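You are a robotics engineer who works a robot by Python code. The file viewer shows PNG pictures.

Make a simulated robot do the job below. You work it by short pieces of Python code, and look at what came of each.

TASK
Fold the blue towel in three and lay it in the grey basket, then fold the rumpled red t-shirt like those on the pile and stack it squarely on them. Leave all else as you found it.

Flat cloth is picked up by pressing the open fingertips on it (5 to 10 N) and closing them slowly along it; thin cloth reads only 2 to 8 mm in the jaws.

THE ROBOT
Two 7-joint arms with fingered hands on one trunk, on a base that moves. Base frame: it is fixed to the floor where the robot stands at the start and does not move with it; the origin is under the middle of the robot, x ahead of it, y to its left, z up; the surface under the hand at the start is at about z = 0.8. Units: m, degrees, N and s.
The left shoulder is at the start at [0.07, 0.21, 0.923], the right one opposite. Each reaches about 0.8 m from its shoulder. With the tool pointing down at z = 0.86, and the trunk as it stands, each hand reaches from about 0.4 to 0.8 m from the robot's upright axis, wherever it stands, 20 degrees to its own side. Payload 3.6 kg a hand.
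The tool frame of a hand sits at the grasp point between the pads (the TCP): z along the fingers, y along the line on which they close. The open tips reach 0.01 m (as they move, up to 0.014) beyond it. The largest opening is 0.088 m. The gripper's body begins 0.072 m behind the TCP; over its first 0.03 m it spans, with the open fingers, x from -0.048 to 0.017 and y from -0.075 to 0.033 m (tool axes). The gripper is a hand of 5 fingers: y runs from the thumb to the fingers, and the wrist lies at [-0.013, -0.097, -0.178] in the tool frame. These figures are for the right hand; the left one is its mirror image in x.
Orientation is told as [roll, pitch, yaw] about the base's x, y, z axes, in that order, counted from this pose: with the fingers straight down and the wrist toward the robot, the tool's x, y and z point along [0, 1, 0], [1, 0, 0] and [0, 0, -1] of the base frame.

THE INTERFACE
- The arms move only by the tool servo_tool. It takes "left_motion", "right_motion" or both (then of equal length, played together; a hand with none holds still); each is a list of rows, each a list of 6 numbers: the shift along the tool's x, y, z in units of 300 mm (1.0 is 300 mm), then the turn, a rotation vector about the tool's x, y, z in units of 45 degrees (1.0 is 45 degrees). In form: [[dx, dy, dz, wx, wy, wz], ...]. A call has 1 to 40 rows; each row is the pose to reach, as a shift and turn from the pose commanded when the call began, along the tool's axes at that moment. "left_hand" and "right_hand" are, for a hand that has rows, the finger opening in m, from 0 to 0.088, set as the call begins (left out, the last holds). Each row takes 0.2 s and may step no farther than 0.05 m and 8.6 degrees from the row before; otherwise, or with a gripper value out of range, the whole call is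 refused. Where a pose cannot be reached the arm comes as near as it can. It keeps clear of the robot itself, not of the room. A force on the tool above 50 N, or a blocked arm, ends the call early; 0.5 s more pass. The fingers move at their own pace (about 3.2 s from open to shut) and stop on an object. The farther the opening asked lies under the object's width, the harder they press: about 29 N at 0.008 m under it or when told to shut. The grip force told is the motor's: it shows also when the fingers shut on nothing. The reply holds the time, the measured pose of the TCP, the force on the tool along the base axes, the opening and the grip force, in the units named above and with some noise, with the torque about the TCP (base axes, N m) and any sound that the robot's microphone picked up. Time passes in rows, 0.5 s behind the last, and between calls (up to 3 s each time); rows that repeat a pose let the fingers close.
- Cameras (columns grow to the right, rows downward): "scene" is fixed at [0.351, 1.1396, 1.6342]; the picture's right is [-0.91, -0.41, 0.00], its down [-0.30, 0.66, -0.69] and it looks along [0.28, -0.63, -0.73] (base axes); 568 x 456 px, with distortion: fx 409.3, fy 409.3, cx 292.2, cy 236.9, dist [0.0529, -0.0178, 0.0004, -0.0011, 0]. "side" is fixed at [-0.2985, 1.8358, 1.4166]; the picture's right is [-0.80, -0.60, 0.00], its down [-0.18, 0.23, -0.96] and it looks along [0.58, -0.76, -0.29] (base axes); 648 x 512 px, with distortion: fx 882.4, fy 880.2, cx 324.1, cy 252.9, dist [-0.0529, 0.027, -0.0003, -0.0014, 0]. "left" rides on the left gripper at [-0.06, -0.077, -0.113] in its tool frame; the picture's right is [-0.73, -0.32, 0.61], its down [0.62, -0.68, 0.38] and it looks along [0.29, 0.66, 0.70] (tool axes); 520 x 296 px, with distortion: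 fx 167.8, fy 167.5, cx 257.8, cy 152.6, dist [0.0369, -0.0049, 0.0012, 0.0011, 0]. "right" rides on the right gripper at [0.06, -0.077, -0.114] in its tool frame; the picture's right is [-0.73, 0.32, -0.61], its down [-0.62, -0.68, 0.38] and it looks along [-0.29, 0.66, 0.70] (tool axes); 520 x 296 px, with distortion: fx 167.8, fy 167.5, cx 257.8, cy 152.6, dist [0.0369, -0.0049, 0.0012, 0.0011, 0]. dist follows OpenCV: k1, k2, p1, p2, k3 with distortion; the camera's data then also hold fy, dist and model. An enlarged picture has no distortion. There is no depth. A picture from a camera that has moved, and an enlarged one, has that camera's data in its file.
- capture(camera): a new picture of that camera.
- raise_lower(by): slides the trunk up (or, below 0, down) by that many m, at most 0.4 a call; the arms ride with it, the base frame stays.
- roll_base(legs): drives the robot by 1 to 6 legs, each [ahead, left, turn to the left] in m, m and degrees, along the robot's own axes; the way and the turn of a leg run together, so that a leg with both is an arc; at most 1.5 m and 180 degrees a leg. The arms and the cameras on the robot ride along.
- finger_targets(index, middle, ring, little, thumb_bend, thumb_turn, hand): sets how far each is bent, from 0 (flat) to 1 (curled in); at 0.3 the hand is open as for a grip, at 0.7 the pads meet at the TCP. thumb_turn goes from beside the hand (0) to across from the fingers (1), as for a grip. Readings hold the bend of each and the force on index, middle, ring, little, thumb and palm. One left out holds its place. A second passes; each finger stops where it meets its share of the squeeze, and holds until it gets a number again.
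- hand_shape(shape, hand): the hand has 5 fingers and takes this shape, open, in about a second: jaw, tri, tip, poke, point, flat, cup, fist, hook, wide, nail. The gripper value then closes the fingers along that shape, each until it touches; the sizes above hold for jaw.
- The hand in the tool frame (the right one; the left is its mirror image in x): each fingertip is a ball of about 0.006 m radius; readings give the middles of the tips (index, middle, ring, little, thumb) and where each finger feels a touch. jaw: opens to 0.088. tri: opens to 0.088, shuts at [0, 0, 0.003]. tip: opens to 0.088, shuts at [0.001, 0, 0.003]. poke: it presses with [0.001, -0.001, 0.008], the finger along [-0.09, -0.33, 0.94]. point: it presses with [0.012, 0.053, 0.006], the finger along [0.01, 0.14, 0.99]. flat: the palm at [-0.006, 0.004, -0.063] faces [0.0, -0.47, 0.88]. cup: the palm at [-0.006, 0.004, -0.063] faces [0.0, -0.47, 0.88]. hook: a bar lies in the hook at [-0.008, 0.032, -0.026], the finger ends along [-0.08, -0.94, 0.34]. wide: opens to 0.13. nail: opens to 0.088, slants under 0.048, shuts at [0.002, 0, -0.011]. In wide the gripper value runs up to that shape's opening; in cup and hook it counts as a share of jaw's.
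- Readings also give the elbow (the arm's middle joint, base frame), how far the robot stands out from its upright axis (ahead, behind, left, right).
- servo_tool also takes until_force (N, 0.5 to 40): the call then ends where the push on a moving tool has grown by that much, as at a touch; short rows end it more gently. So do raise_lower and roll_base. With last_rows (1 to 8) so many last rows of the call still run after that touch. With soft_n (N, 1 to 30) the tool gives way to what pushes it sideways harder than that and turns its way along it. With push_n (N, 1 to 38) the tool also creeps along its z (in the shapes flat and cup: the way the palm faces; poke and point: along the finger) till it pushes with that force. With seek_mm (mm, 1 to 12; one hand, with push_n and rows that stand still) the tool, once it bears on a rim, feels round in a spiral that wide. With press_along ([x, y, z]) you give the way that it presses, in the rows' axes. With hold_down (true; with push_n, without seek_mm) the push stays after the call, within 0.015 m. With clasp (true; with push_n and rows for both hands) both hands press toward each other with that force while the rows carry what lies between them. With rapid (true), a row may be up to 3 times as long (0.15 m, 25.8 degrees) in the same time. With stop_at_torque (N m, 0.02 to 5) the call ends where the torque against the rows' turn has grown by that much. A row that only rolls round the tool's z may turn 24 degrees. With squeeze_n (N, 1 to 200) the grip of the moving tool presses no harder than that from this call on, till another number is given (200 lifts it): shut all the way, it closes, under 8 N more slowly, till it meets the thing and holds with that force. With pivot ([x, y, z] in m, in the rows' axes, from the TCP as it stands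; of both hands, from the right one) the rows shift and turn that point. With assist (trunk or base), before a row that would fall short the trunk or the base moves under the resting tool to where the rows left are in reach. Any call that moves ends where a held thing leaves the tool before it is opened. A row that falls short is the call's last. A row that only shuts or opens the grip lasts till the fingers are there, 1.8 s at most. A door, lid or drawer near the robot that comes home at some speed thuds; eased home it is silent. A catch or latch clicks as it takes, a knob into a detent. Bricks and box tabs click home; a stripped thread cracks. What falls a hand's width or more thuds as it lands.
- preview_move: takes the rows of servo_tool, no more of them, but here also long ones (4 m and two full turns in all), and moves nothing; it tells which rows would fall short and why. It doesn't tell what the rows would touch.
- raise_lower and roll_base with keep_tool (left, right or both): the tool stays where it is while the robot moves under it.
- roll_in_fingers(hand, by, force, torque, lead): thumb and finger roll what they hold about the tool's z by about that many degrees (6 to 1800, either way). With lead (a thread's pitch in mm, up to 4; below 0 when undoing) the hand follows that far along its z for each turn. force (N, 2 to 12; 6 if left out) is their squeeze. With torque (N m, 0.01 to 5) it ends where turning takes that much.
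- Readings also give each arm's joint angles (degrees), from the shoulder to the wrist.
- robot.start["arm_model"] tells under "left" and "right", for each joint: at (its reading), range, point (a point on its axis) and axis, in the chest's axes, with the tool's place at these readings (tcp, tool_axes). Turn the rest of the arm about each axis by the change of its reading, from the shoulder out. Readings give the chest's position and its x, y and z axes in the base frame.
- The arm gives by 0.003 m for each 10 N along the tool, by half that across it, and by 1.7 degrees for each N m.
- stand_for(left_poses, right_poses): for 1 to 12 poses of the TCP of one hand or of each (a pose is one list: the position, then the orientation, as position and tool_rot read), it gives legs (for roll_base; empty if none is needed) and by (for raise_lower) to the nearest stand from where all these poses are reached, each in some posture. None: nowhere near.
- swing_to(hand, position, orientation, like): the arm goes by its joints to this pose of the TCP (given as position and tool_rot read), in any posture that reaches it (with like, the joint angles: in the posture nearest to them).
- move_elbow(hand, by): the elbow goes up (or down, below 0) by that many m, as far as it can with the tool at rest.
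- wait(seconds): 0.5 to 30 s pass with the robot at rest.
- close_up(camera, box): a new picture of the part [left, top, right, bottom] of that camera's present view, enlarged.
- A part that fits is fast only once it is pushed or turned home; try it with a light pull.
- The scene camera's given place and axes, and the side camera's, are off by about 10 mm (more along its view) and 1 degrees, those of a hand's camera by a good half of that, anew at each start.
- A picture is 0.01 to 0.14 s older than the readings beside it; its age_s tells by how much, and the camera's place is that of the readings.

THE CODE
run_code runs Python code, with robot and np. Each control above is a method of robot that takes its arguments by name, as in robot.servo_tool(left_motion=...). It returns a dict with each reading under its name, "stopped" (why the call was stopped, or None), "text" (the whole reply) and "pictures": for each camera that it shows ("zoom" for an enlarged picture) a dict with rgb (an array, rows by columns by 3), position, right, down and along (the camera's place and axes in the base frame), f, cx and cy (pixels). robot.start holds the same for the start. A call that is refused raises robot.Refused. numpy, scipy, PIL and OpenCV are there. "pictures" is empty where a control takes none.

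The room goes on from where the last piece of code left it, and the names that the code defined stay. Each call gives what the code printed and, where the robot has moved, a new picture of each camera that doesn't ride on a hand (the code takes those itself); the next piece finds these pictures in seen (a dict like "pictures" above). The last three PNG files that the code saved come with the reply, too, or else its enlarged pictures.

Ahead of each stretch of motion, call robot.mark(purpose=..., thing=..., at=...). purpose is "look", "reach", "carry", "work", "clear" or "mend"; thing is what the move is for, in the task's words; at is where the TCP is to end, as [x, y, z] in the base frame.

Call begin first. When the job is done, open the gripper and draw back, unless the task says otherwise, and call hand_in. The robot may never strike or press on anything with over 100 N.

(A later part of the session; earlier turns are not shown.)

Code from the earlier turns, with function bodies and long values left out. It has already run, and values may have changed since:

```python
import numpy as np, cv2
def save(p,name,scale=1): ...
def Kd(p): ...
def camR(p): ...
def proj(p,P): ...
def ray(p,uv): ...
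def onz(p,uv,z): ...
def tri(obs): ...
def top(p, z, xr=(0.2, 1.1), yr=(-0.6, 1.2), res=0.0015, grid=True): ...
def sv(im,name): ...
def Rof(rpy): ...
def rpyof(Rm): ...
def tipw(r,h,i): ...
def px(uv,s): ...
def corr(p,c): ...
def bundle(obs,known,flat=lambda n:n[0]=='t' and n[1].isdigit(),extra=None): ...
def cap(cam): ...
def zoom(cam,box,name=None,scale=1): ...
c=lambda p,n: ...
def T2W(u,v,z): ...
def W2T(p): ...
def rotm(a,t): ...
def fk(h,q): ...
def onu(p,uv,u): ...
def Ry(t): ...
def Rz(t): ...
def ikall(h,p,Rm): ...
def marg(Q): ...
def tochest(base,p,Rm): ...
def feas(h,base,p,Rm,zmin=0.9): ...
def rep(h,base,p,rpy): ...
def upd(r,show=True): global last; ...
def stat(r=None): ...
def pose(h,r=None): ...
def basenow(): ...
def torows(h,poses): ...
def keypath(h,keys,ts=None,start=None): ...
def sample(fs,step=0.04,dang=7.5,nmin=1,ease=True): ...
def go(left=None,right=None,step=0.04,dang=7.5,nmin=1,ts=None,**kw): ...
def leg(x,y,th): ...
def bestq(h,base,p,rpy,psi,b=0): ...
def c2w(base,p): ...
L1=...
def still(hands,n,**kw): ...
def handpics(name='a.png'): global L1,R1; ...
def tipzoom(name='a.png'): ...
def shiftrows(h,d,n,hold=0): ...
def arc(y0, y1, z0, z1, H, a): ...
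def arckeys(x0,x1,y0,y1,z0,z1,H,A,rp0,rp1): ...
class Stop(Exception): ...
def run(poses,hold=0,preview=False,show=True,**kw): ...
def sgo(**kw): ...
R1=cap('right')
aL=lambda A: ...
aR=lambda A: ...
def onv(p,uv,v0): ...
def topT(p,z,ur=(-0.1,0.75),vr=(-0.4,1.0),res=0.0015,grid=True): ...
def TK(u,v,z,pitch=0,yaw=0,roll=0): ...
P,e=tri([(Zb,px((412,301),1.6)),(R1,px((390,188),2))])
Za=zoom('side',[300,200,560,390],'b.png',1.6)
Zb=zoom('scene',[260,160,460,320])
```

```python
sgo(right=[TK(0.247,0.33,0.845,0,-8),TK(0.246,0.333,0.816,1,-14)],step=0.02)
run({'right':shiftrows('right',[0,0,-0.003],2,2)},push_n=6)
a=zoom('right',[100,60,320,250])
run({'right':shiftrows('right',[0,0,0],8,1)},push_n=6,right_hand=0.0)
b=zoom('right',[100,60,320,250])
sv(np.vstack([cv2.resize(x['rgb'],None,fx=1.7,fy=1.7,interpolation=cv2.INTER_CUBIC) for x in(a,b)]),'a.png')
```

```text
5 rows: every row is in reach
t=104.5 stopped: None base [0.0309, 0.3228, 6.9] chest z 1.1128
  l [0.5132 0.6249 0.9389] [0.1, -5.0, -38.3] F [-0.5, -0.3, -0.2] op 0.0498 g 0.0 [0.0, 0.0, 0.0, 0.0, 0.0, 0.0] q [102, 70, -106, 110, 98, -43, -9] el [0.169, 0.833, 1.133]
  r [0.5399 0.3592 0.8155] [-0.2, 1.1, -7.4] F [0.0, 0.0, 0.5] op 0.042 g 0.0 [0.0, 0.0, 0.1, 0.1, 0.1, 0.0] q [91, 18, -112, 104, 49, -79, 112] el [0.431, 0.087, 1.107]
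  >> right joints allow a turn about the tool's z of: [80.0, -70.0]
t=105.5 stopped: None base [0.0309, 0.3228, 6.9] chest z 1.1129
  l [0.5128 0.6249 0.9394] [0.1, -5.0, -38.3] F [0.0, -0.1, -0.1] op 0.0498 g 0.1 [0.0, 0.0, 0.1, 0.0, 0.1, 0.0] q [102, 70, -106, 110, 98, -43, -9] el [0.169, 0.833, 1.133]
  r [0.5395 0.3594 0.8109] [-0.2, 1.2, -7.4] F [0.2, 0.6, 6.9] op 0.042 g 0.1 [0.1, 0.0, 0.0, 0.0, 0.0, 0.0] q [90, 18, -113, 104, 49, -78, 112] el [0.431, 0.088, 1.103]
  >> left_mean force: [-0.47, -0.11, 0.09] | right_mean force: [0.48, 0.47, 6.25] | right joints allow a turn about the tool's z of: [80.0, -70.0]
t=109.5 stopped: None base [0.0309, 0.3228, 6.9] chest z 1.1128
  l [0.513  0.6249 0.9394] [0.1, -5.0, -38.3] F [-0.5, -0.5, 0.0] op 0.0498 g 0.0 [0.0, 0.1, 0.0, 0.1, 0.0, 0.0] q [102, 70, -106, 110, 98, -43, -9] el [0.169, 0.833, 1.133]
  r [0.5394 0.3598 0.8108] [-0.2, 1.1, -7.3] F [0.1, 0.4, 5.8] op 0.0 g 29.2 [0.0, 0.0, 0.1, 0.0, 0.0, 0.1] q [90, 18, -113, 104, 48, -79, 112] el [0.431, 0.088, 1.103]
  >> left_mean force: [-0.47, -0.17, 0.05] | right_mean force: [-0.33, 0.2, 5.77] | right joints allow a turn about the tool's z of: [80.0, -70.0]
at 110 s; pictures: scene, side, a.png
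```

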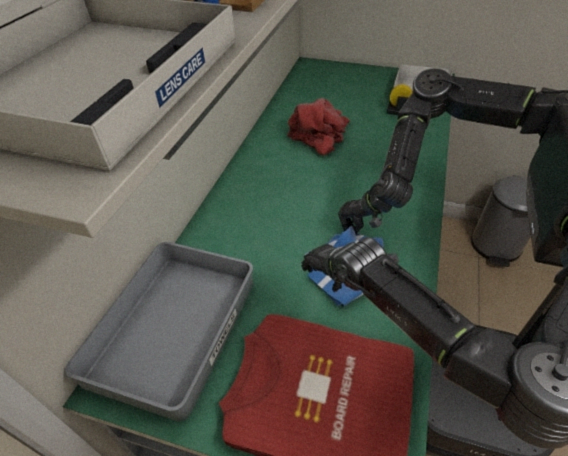

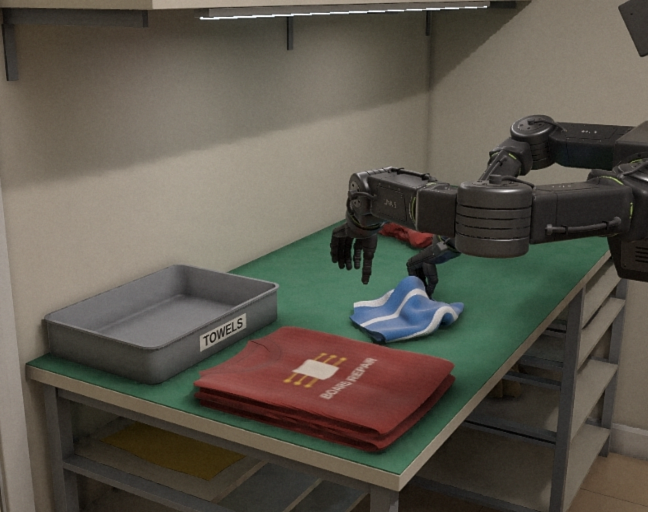

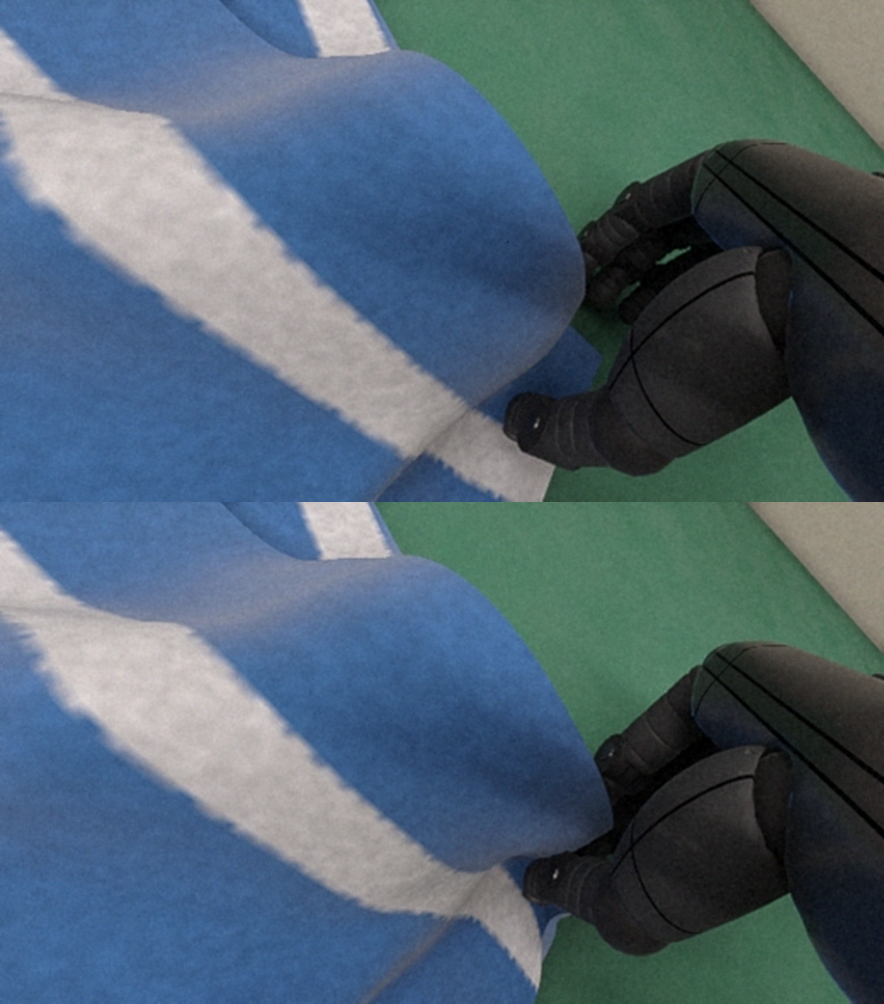

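```python
sgo(right=[TK(0.243,0.322,0.85,0,-8),TK(0.225,0.27,0.94,-8,5)],step=0.025)
handpics()
Za=zoom('side',[300,170,560,370],'b.png',1.6);Zb=zoom('scene',[260,130,460,320],'c.png',1.6)
```

```text
7 rows: every row is in reach
t=111.5 stopped: None base [0.0309, 0.3228, 6.9] chest z 1.1119
  l [0.5133 0.6247 0.9393] [0.0, -5.0, -38.3] F [-0.4, 0.1, 0.4] op 0.0498 g 0.1 [0.0, 0.0, 0.1, 0.1, 0.0, 0.0] q [102, 70, -105, 110, 98, -44, -9] el [0.169, 0.833, 1.132]
  r [0.5255 0.2939 0.9376] [-0.1, -8.3, 11.6] F [-0.3, -0.2, 0.1] op 0.0 g 28.9 [0.0, 0.0, 0.1, 0.1, 0.0, 0.1] q [114, 38, -118, 129, 48, -68, 99] el [0.384, -0.016, 1.205]
  >> right joints allow a turn about the tool's z of: [120.0, -50.0]
at 112 s; pictures: scene, side, a.png, b.png, c.png
```

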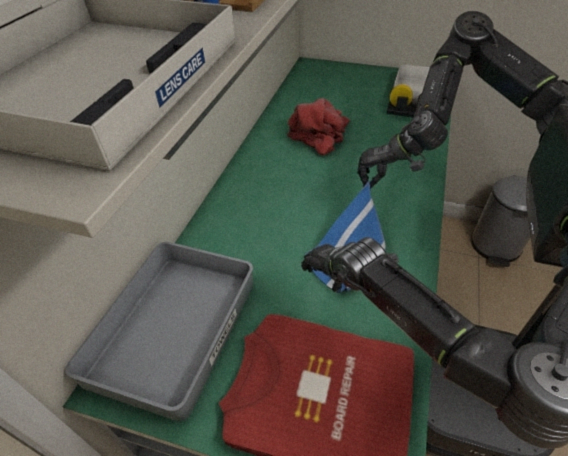

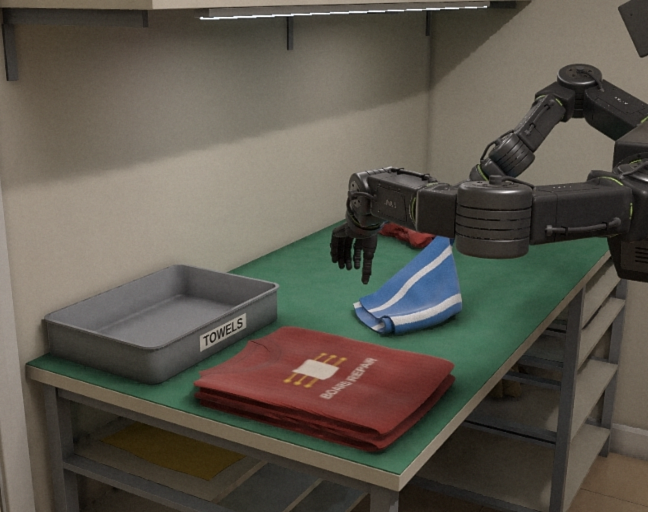

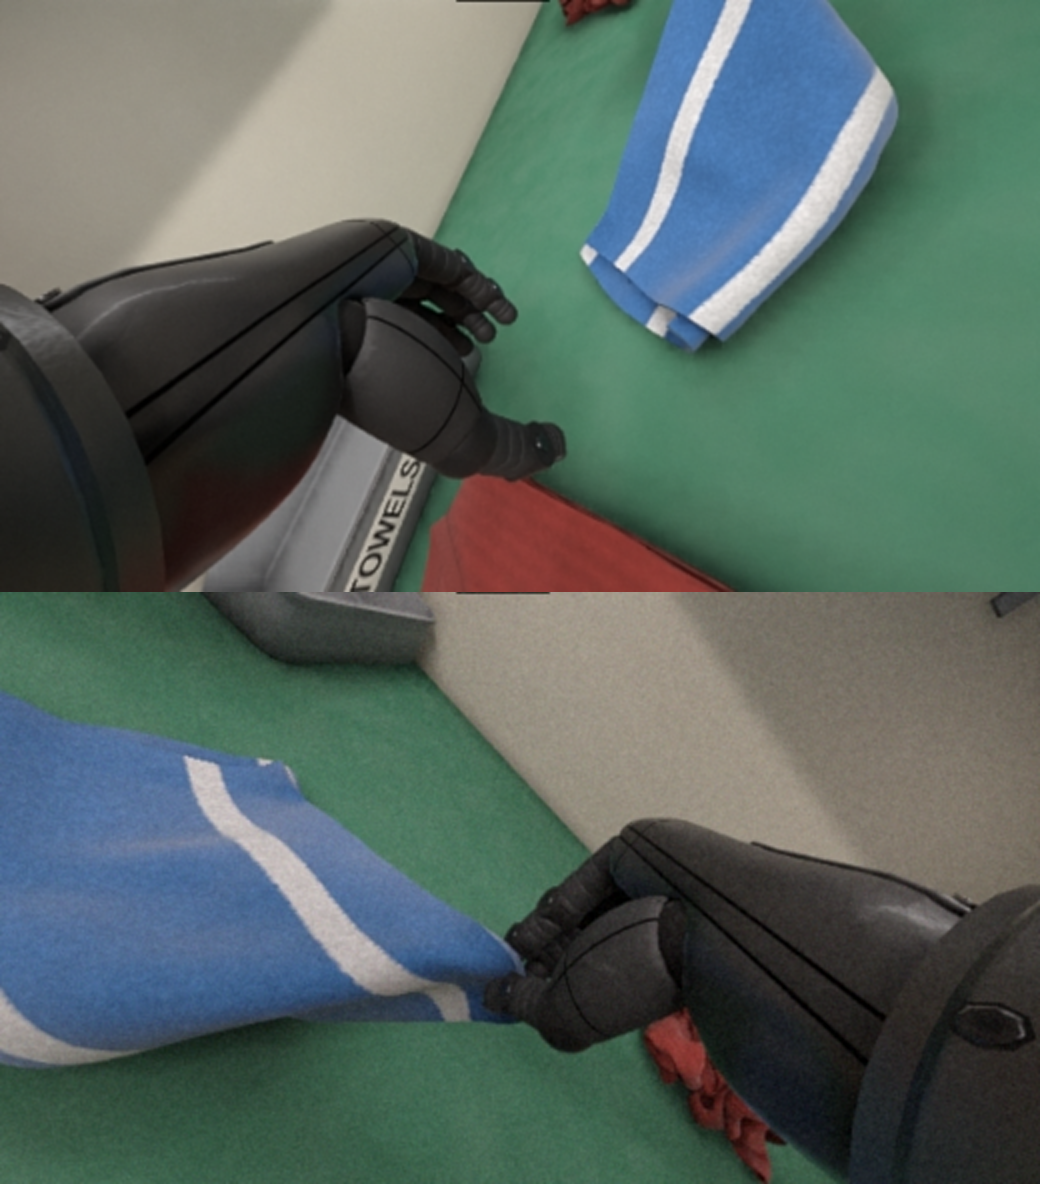

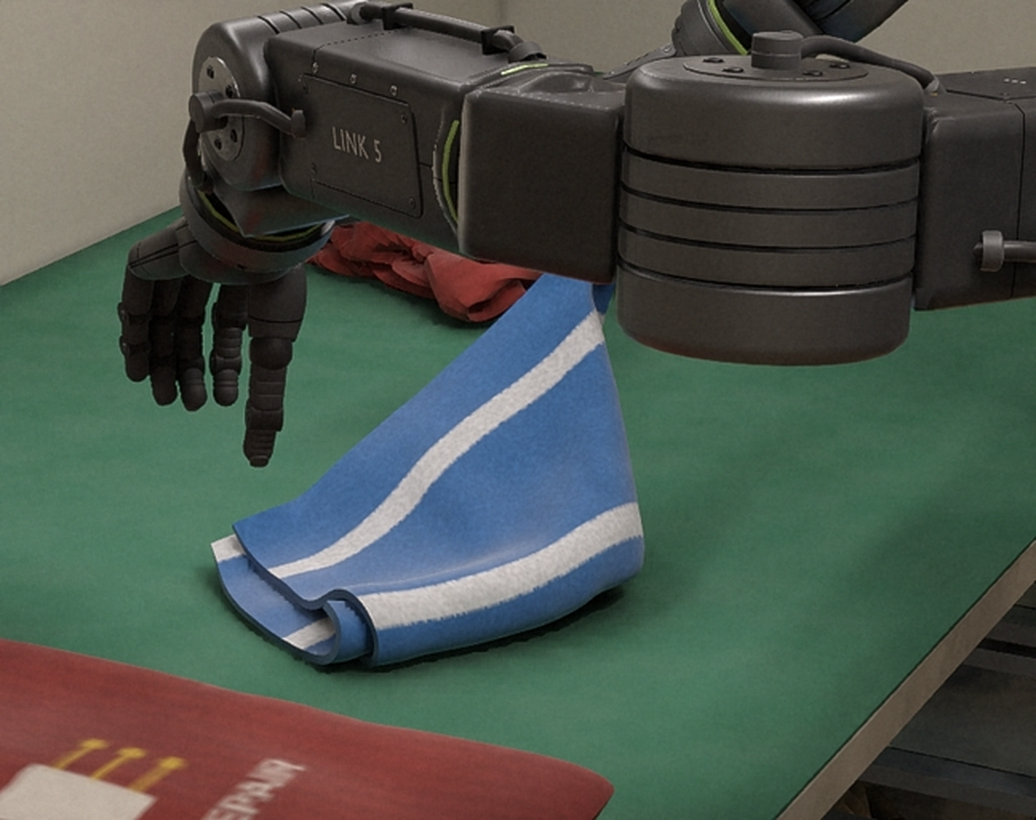

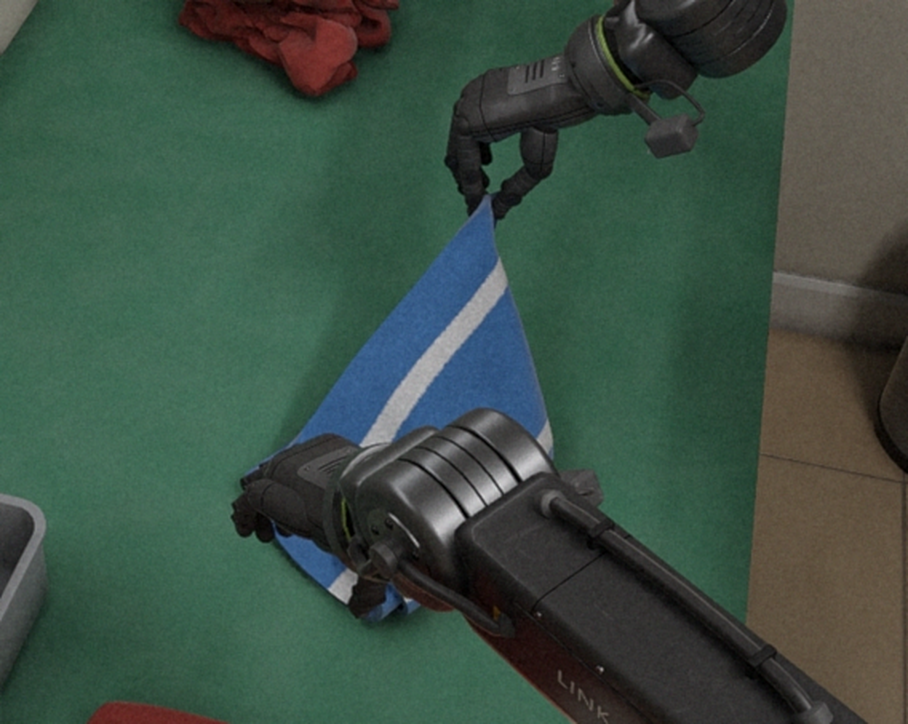

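```python
sgo(right=[TK(0.27,0.28,1.05,-15,12),TK(0.30,0.28,1.19,-25,20)],left=[TK(0.26,0.62,0.955,-5,-45),TK(0.27,0.62,0.97,-10,-45)],step=0.03)
handpics()
Za=zoom('side',[280,80,560,350],'b.png',1.6);Zb=zoom('scene',[240,60,460,300],'c.png',1.6)
```

```text
10 rows: every row is in reach
t=114.1 stopped: None base [0.0309, 0.3228, 6.9] chest z 1.1121
  l [0.5299 0.6471 0.9702] [0.0, -10.1, -38.4] F [-0.2, 0.3, 0.3] op 0.0498 g 0.1 [0.0, 0.0, 0.0, 0.1, 0.1, 0.0] q [102, 72, -101, 105, 107, -44, -18] el [0.161, 0.835, 1.132]
  r [0.6012 0.3127 1.1898] [0.2, -24.8, 26.5] F [0.4, 0.3, -0.4] op 0.0 g 29.2 [0.0, 0.1, 0.1, 0.0, 0.0, 0.0] q [132, 41, -106, 107, 74, -52, 59] el [0.334, -0.036, 1.275]
  >> left joints allow a turn about the tool's z of: [60.0, -140.0] | right joints allow a turn about the tool's z of: [100.0, -100.0]
at 116 s; pictures: scene, side, a.png, b.png, c.png
```

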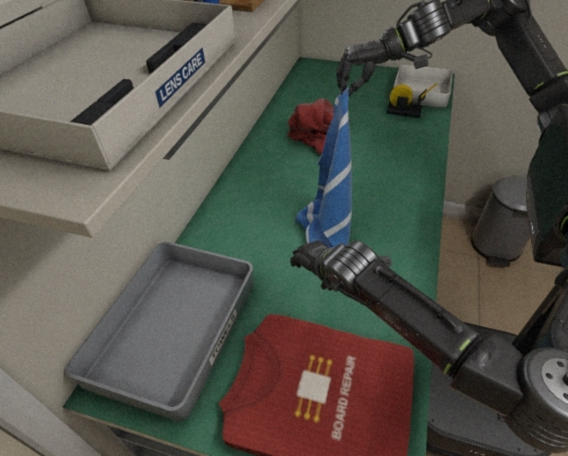

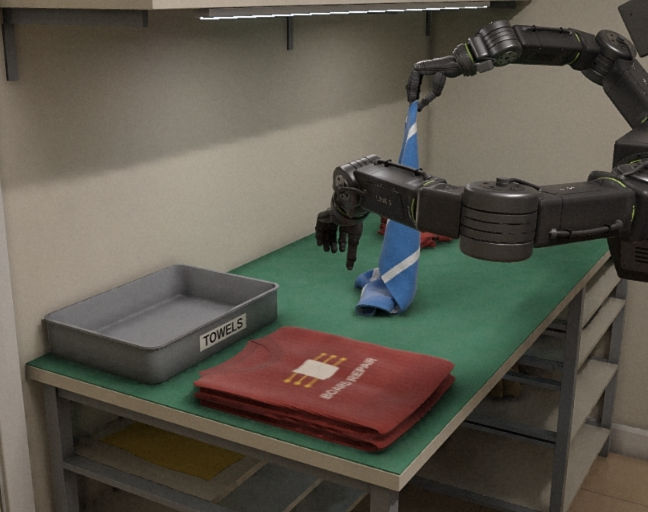

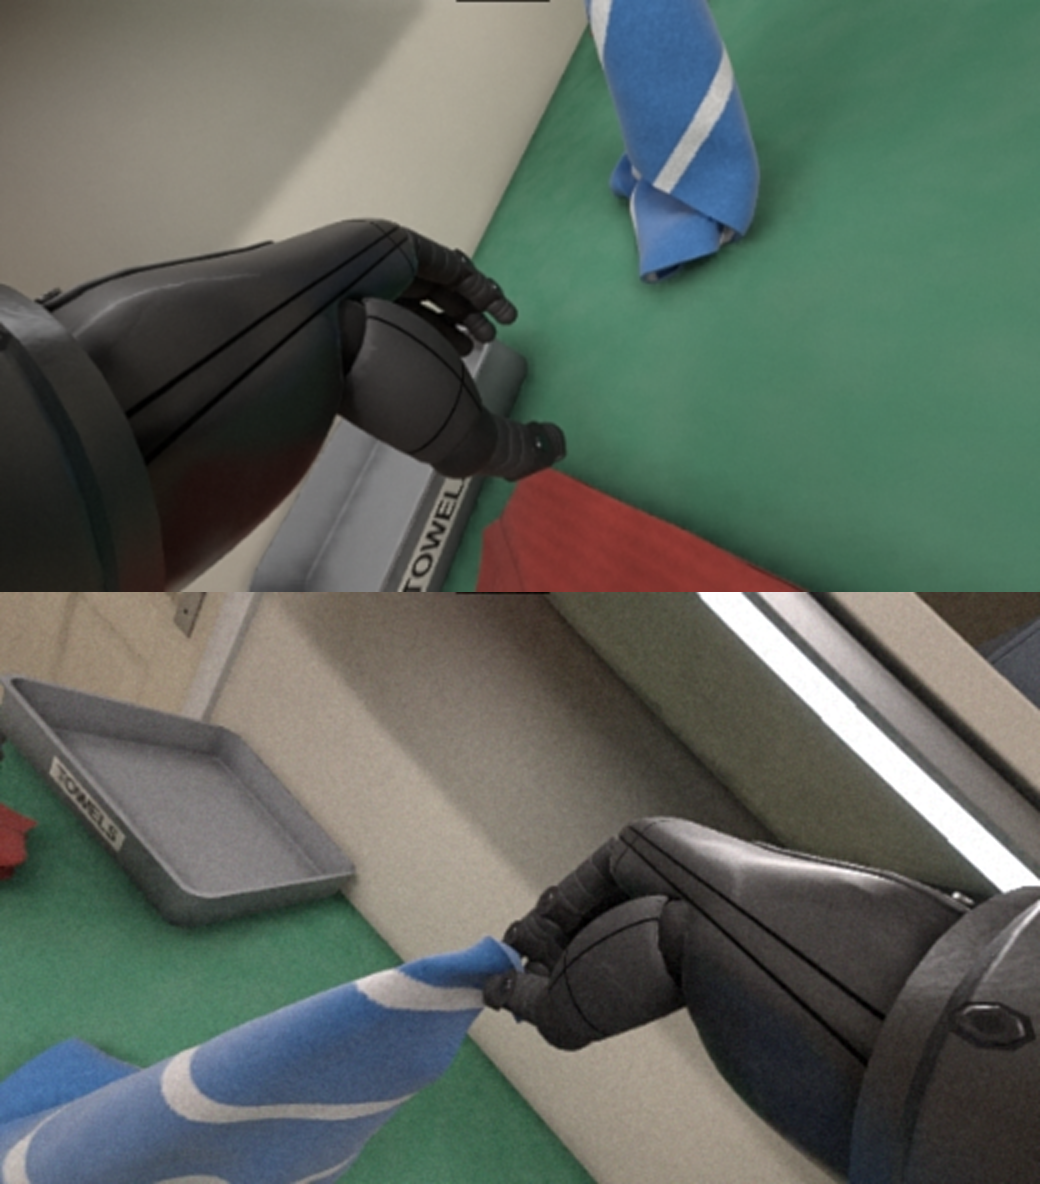

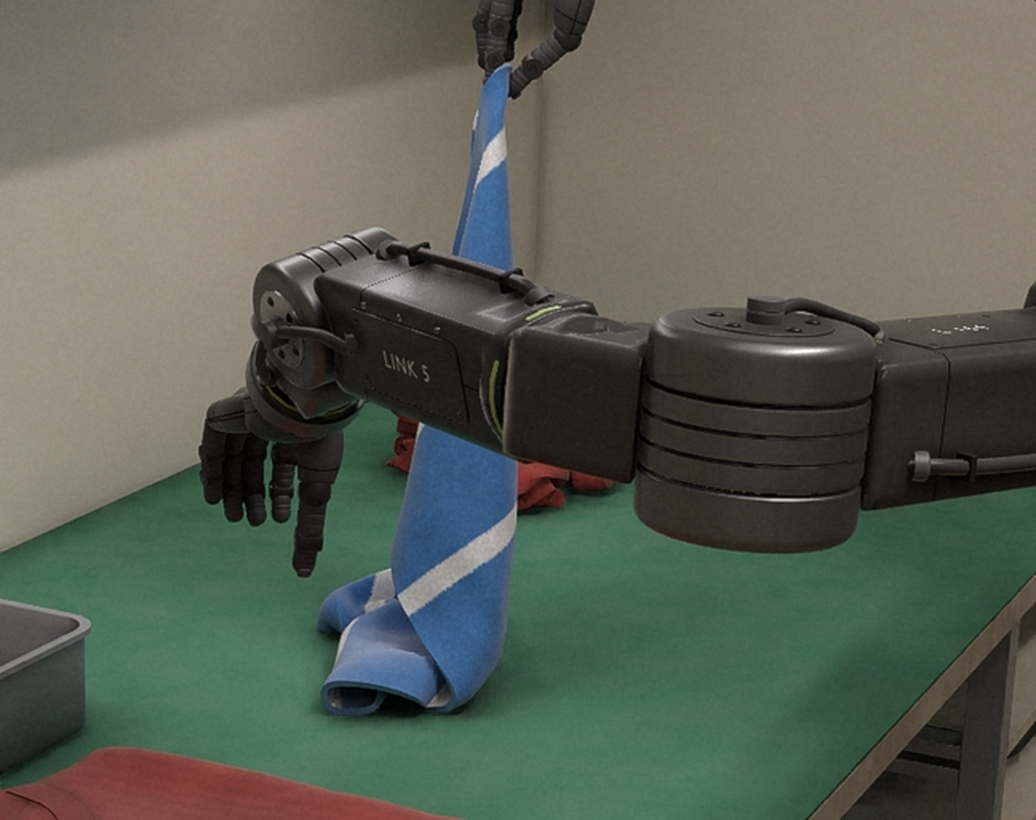

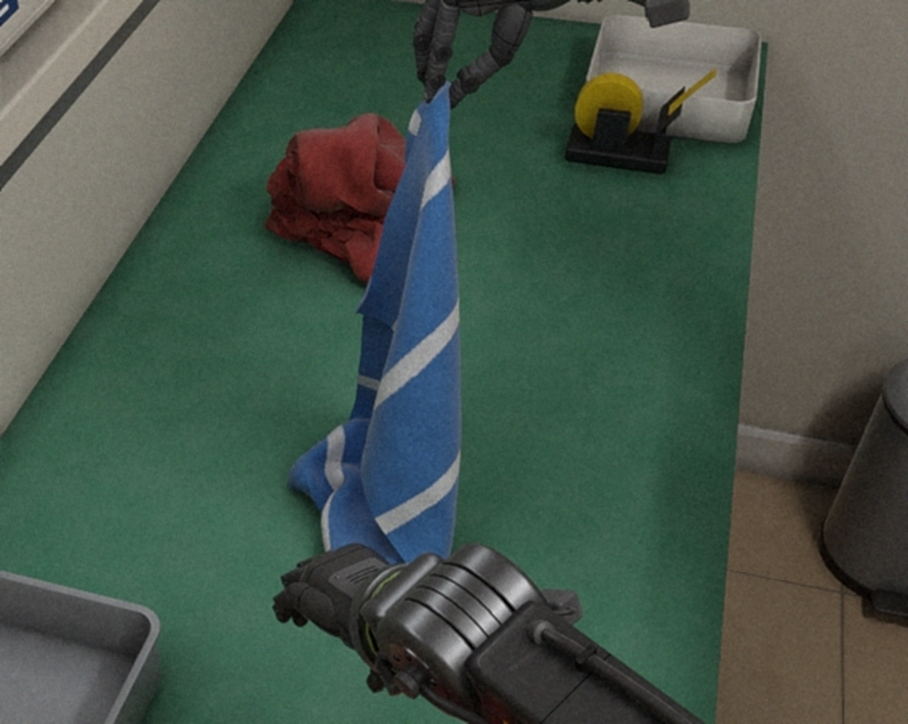

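```python
Zc=zoom('scene',[295,120,375,200],'a.png',1.8)
def onsphere(p,uv,c,r):
    v=ray(p,uv)[0];o=p['position']-c;b=v@o;D=b*b-(o@o-r*r)
    if D<0: return None
    return [p['position']+v*t for t in(-b-np.sqrt(D),-b+np.sqrt(D))]
g=pose('right')[0]
print(W2T(g))
for r in(0.24,0.25,0.26): print(r,W2T(np.array(onsphere(Zb,px((358,312),1.6),g,r))))
zoom('left',[270,0,400,100],'b.png',1.8);
zoom('side',[370,120,450,260],'c.png',1.6);
```

```text
[0.3019 0.2794 1.1898]
0.24 [[0.2975 0.5178 1.1624]
 [0.3596 0.2514 0.9585]]
0.25 [[0.295  0.5286 1.1707]
 [0.3621 0.2406 0.9503]]
0.26 [[0.2926 0.539  1.1787]
 [0.3645 0.2302 0.9423]]
at 116 s; pictures: a.png, b.png, c.png
```

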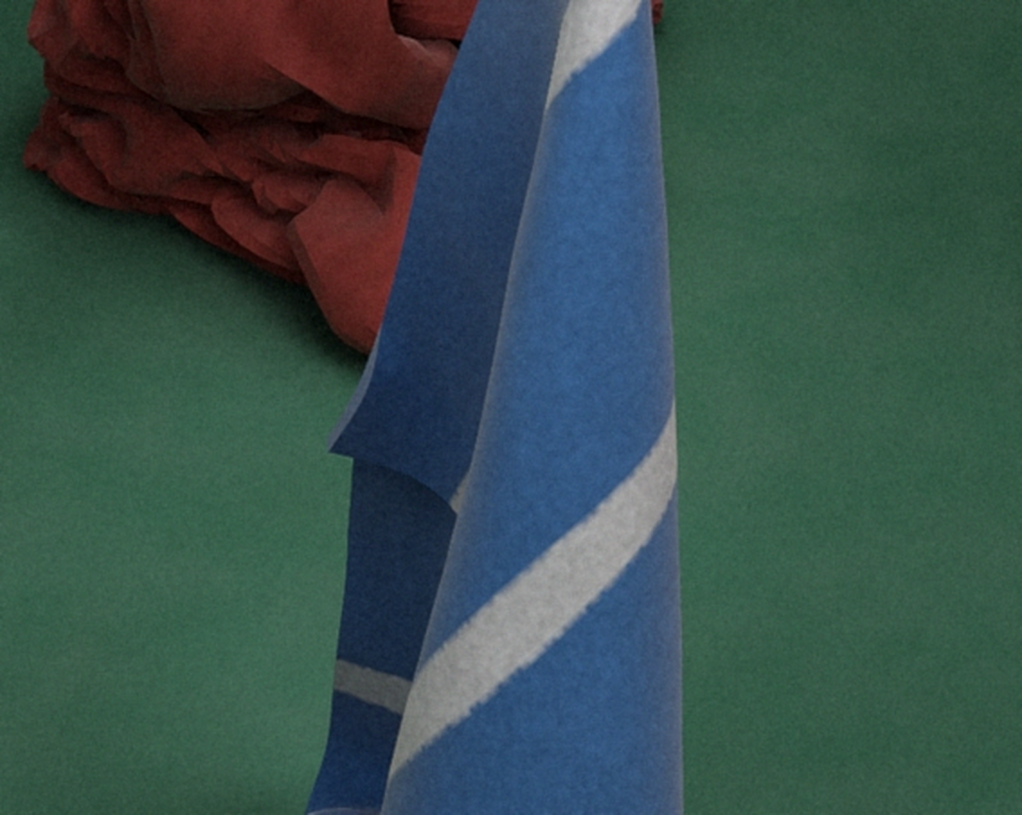

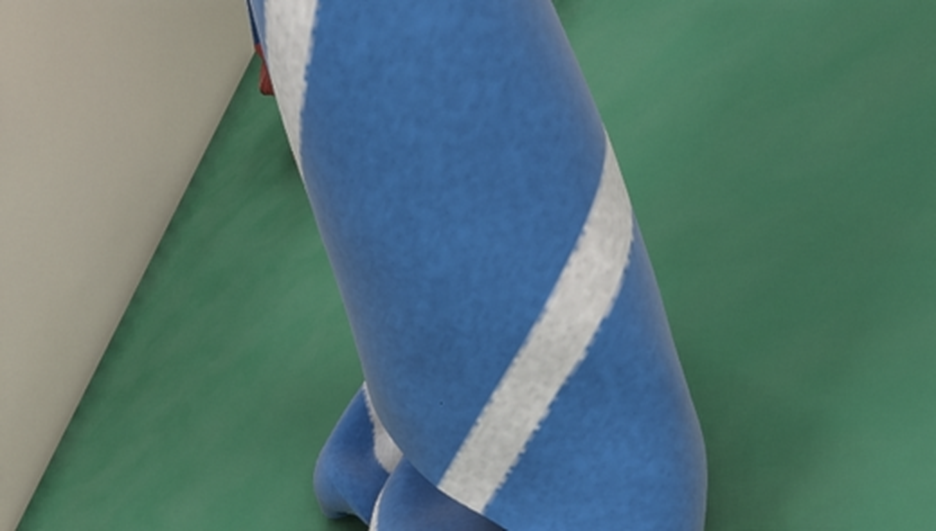

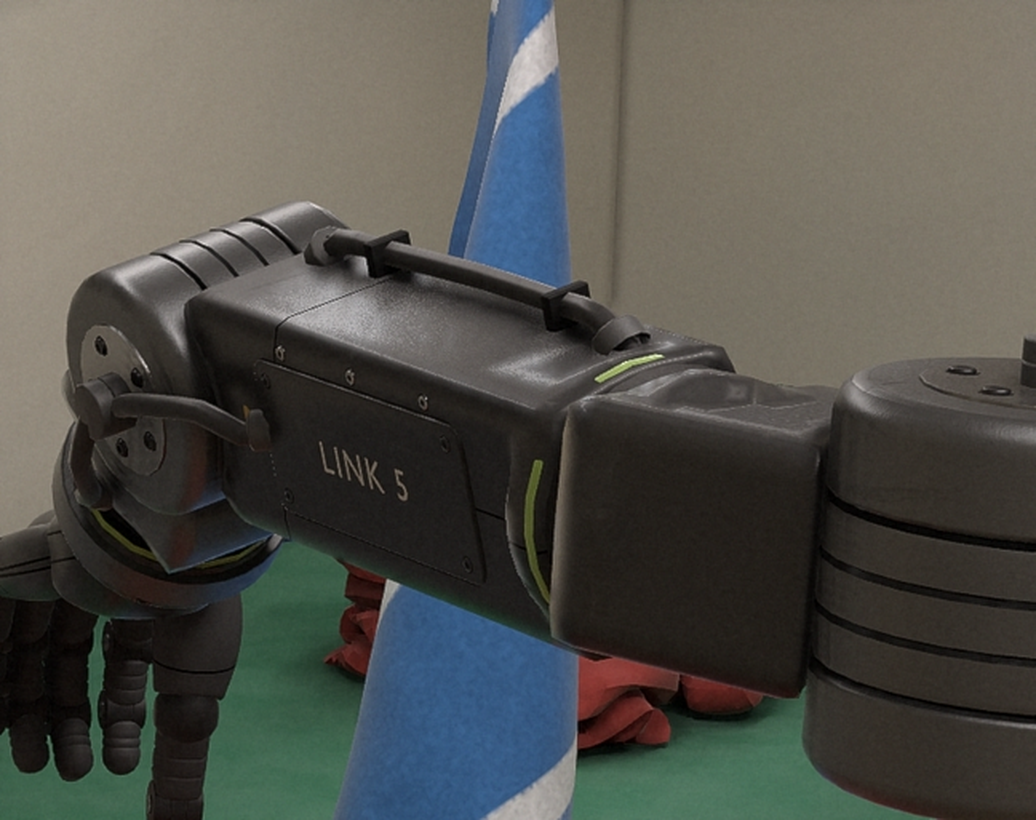

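```python
sgo(right=[TK(0.27,0.27,1.24,-25,60),TK(0.24,0.27,1.28,-25,100)],left=[TK(0.27,0.58,1.0,-5,-25,-25),TK(0.28,0.50,1.05,0,-10,-55)],step=0.03,left_hand=0.06)
handpics()
Za=zoom('side',[280,40,560,330],'b.png',1.6);Zb=zoom('scene',[240,30,480,280],'c.png',1.6)
```

```text
12 rows: right hand would fall short: row 12 (row 12: joint 5, 6 at its end (1 is at the shoulder); short by 0.006 m and 5.0 degrees; the last pose is in reach with the trunk moved by 0.05 m; with assist the robot looks for a place from which the rows are in reach)
Traceback (most recent call last):
  File "code50", line 2, in <module>
    sgo(right=[TK(0.27,0.27,1.24,-25,60),TK(0.24,0.27,1.28,-25,100)],left=[TK(0.27,0.58,1.0,-5,-25,-25),TK(0.28,0.50,1.05,0,-10,-55)],step=0.03,left_hand=0.06)
    ~~~^^^^^^^^^^^^^^^^^^^^^^^^^^^^^^^^^^^^^^^^^^^^^^^^^^^^^^^^^^^^^^^^^^^^^^^^^^^^^^^^^^^^^^^^^^^^^^^^^^^^^^^^^^^^^^^^^^^^^^^^^^^^^^^^^^^^^^^^^^^^^^^^^^^^^^^^
  File "code31", line 15, in sgo
    if 'fall short' in r['text']: raise Stop('preview')
                                  ^^^^^^^^^^^^^^^^^^^^^
Stop: preview
at 116 s; pictures: scene, side
```

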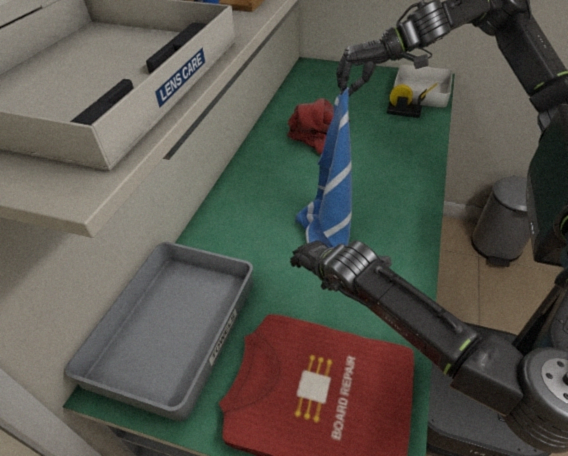

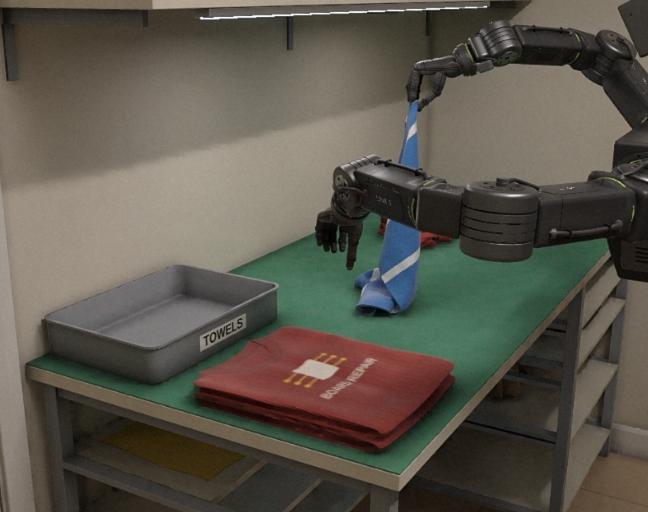

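```python
sgo(right=[TK(0.27,0.28,1.23,-32,58),TK(0.24,0.29,1.27,-40,95)],left=[TK(0.27,0.59,1.0,-5,-25,-25),TK(0.28,0.52,1.04,0,-10,-55)],step=0.03,left_hand=0.06)
handpics()
Za=zoom('side',[280,40,560,330],'b.png',1.6);Zb=zoom('scene',[240,30,480,280],'c.png',1.6)
```

```text
12 rows: every row is in reach
t=118.6 stopped: None base [0.0309, 0.3228, 6.9] chest z 1.1123
  l [0.5515 0.5484 1.04  ] [-55.0, 0.1, -3.2] F [1.5, -0.1, -1.4] op 0.0588 g 0.1 [0.0, 0.0, 0.0, 0.0, 0.1, 0.1] q [101, 66, -100, 103, 130, -33, 26] el [0.192, 0.824, 1.136]
  r [0.5382 0.3158 1.2702] [-0.3, -40.2, 101.9] F [1.4, -0.3, 0.1] op 0.0 g 28.6 [0.1, 0.1, 0.0, 0.0, 0.1, 0.0] q [102, 38, -63, 73, 149, -72, -47] el [0.394, -0.013, 1.178]
  >> left joints allow a turn about the tool's z of: [80.0, -100.0] | right joints allow a turn about the tool's z of: [150.0, -10.0]
at 121 s; pictures: scene, side, a.png, b.png, c.png
```

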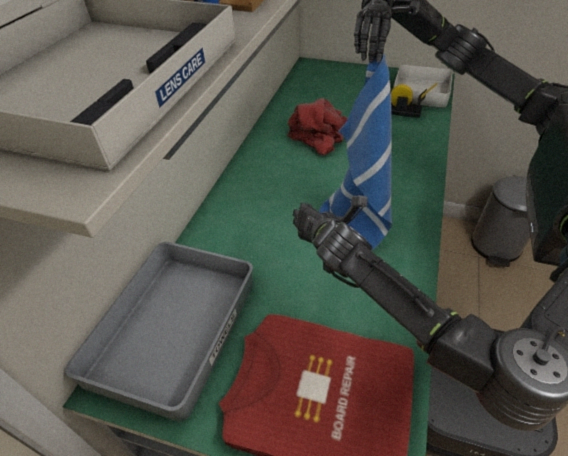

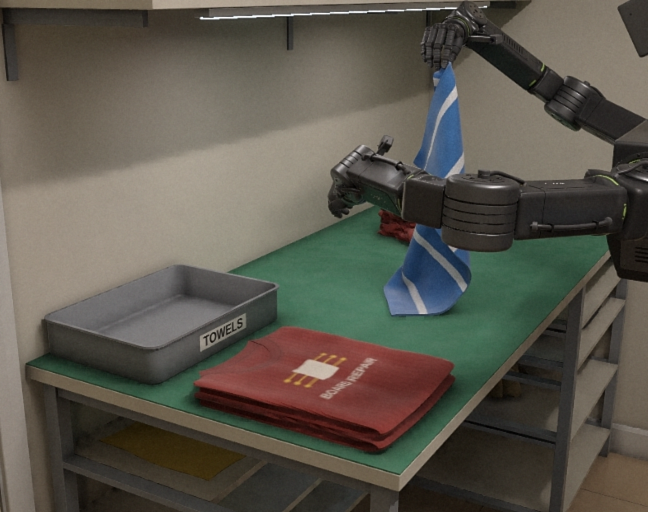

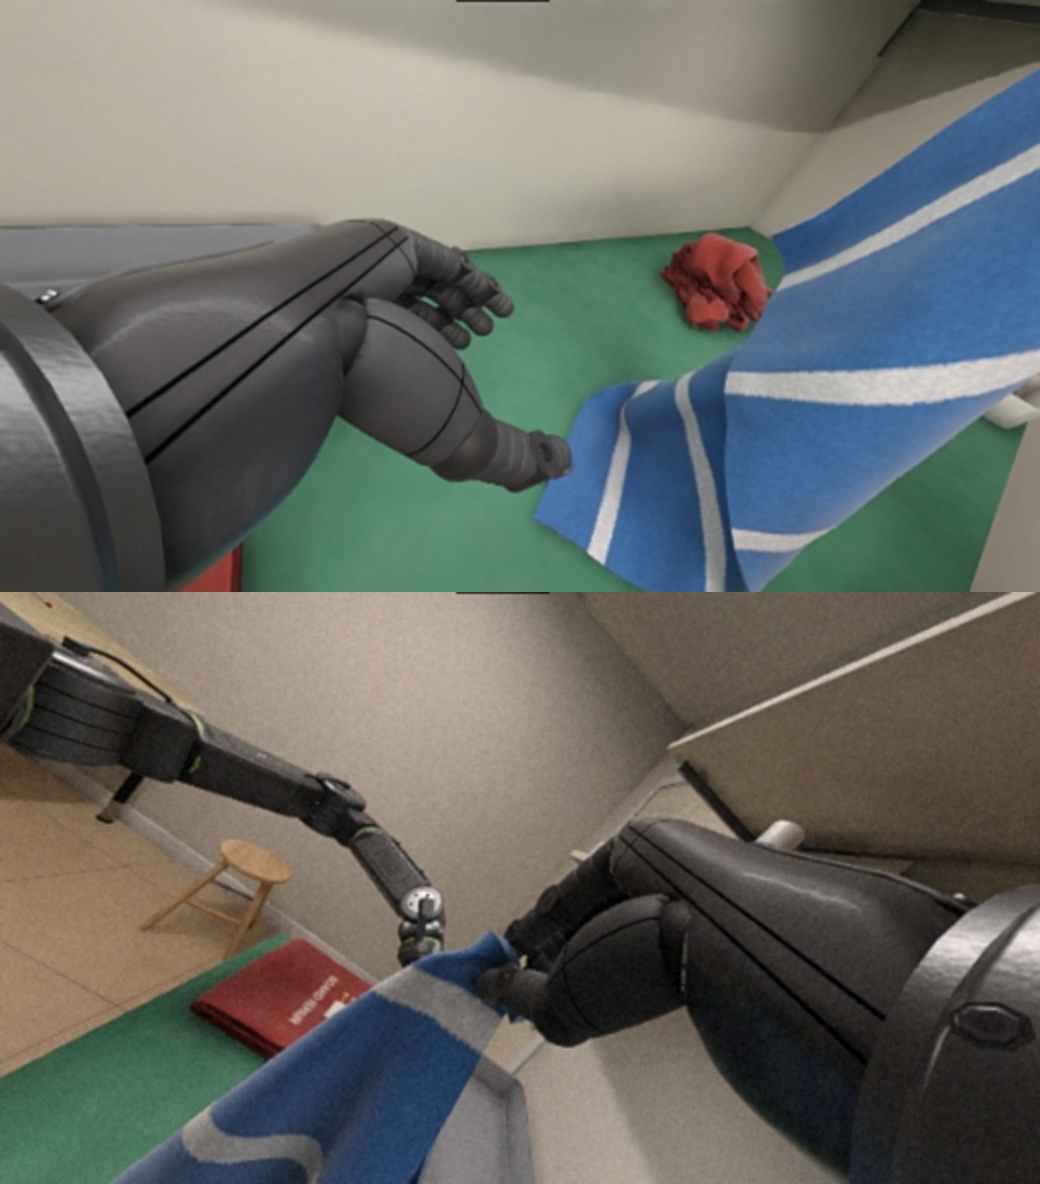

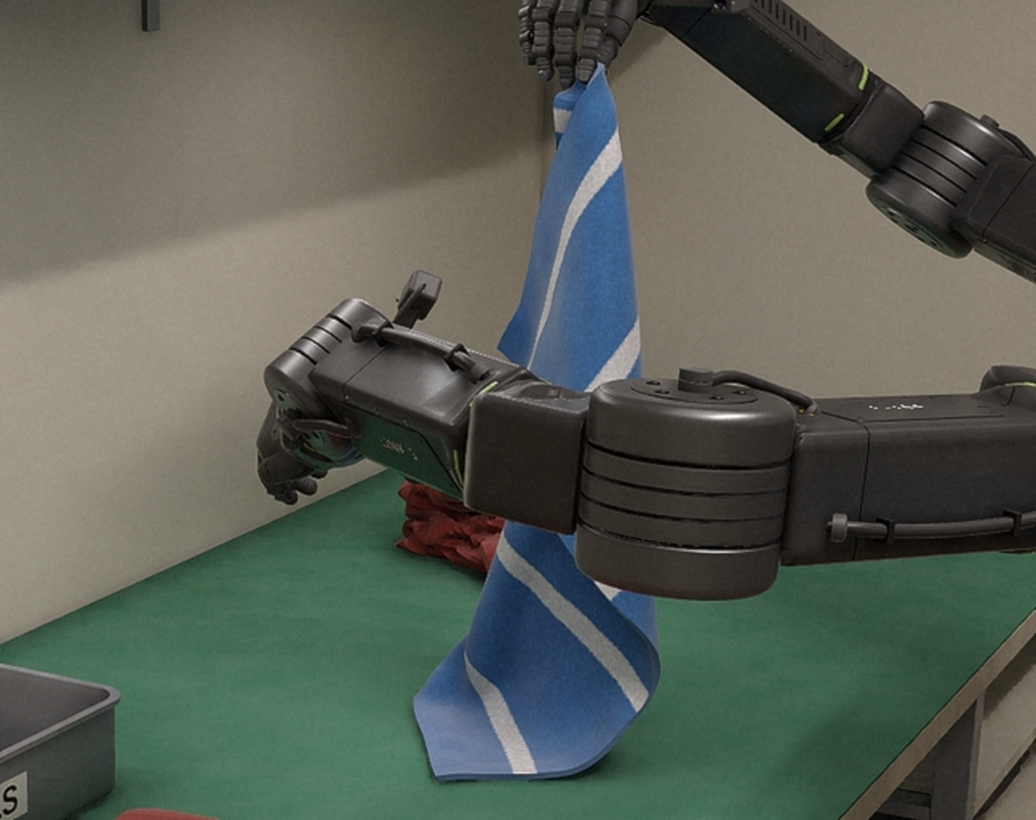

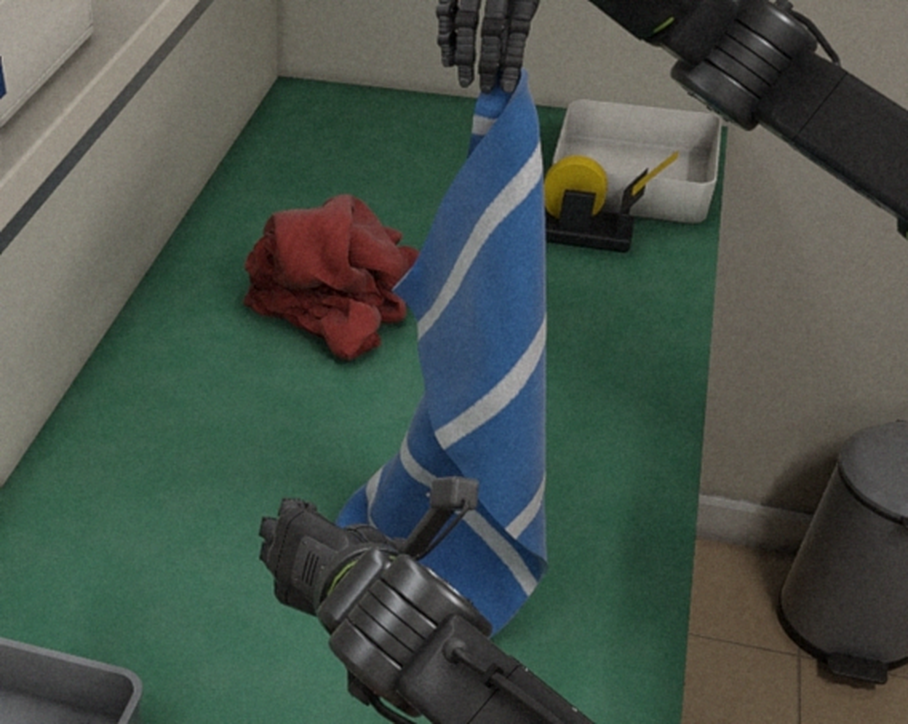

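```python
Pc,e=tri([(Za,px((498,348),1.6)),(Zb,px((394,289),1.6)),(L1,px((771,236),2))]);print('corner',W2T(Pc),e,np.linalg.norm(Pc-pose('right')[0]))
Ps,e=tri([(Zb,px((418,333),1.6)),(L1,px((781,283),2))]);print('stripe end',W2T(Ps),e)
Ps2,e=tri([(Zb,px((440,440),1.6)),(L1,px((726,382),2))]);print('stripe2 end',W2T(Ps2),e)
def edge3(p1,uv1,p2,poly):
    # point on the ray of p1 that lies on the polyline in p2
    v=ray(p1,uv1)[0];ts=np.arange(0.05,2.5,0.001);P=p1['position']+ts[:,None]*v;uv=proj(p2,P)
    poly=np.array(poly,float);pp=np.vstack([np.linspace(a,b,60) for a,b in zip(poly[:-1],poly[1:])])
    d=np.linalg.norm(uv[:,None]-pp[None],axis=2).min(1);i=d.argmin();return P[i],d[i]
for uv in[(820,212),(880,170),(960,115)]:
    P,d=edge3(L1,px(uv,2),Za,[px(p,1.6) for p in[(498,348),(520,305),(532,220),(555,150),(580,100)]]);P2,d2=edge3(L1,px(uv,2),Zb,[px(p,1.6) for p in[(394,289),(418,258),(440,205),(470,150),(505,100)]]);print(W2T(P),d,W2T(P2),d2)
```

```text
corner [0.3143 0.246  1.0641] [array([-2.1,  1.7]), array([-2.8,  0.6]), array([5. , 0.3])] 0.22356611238596413
stripe end [0.2835 0.2711 1.0426] [array([-0.6,  0.1]), array([0.5, 0.2])]
stripe2 end [0.2473 0.3405 0.989 ] [array([-1.4,  0.1]), array([1.2, 0.8])]
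[0.3153 0.2083 1.0849] 0.0711726740353257 [0.2982 0.2732 1.0961] 0.11971753850237252
[0.301  0.2257 1.1262] 0.24823535065931596 [0.284  0.2976 1.131 ] 0.12927976018570092
[0.2843 0.2563 1.1635] 0.0799084175998833 [0.2753 0.2994 1.1618] 0.20544542226801885
at 121 s; pictures: none, as the robot has not moved
```

```python
print('A',W2T(tri([(Za,px((436,777),1.6)),(L1,px((535,518),2))])[0]),'B',W2T(tri([(Za,px((414,698),1.6)),(L1,px((590,398),2))])[0]))
print(W2T(onz(Za,[px(p,1.6) for p in[(436,777),(414,698),(525,775),(580,772)]],0.805)))
sv(np.hstack([topT(x,0.805,(0.0,0.55),(0.05,0.65),0.001) for x in(L1,Za,Zb)]),'c.png')
zoom('side',[370,220,490,325],'b.png',1.6);zoom('left',[240,150,420,296],'a.png',1.8);
```

```text
A [0.2589 0.4425 0.8047] B [0.3436 0.3029 0.8057]
[[0.2597 0.4439 0.805 ]
 [0.3459 0.3018 0.805 ]
 [0.2083 0.4092 0.805 ]
 [0.1777 0.3844 0.805 ]]
at 122 s; pictures: c.png, b.png, a.png
```

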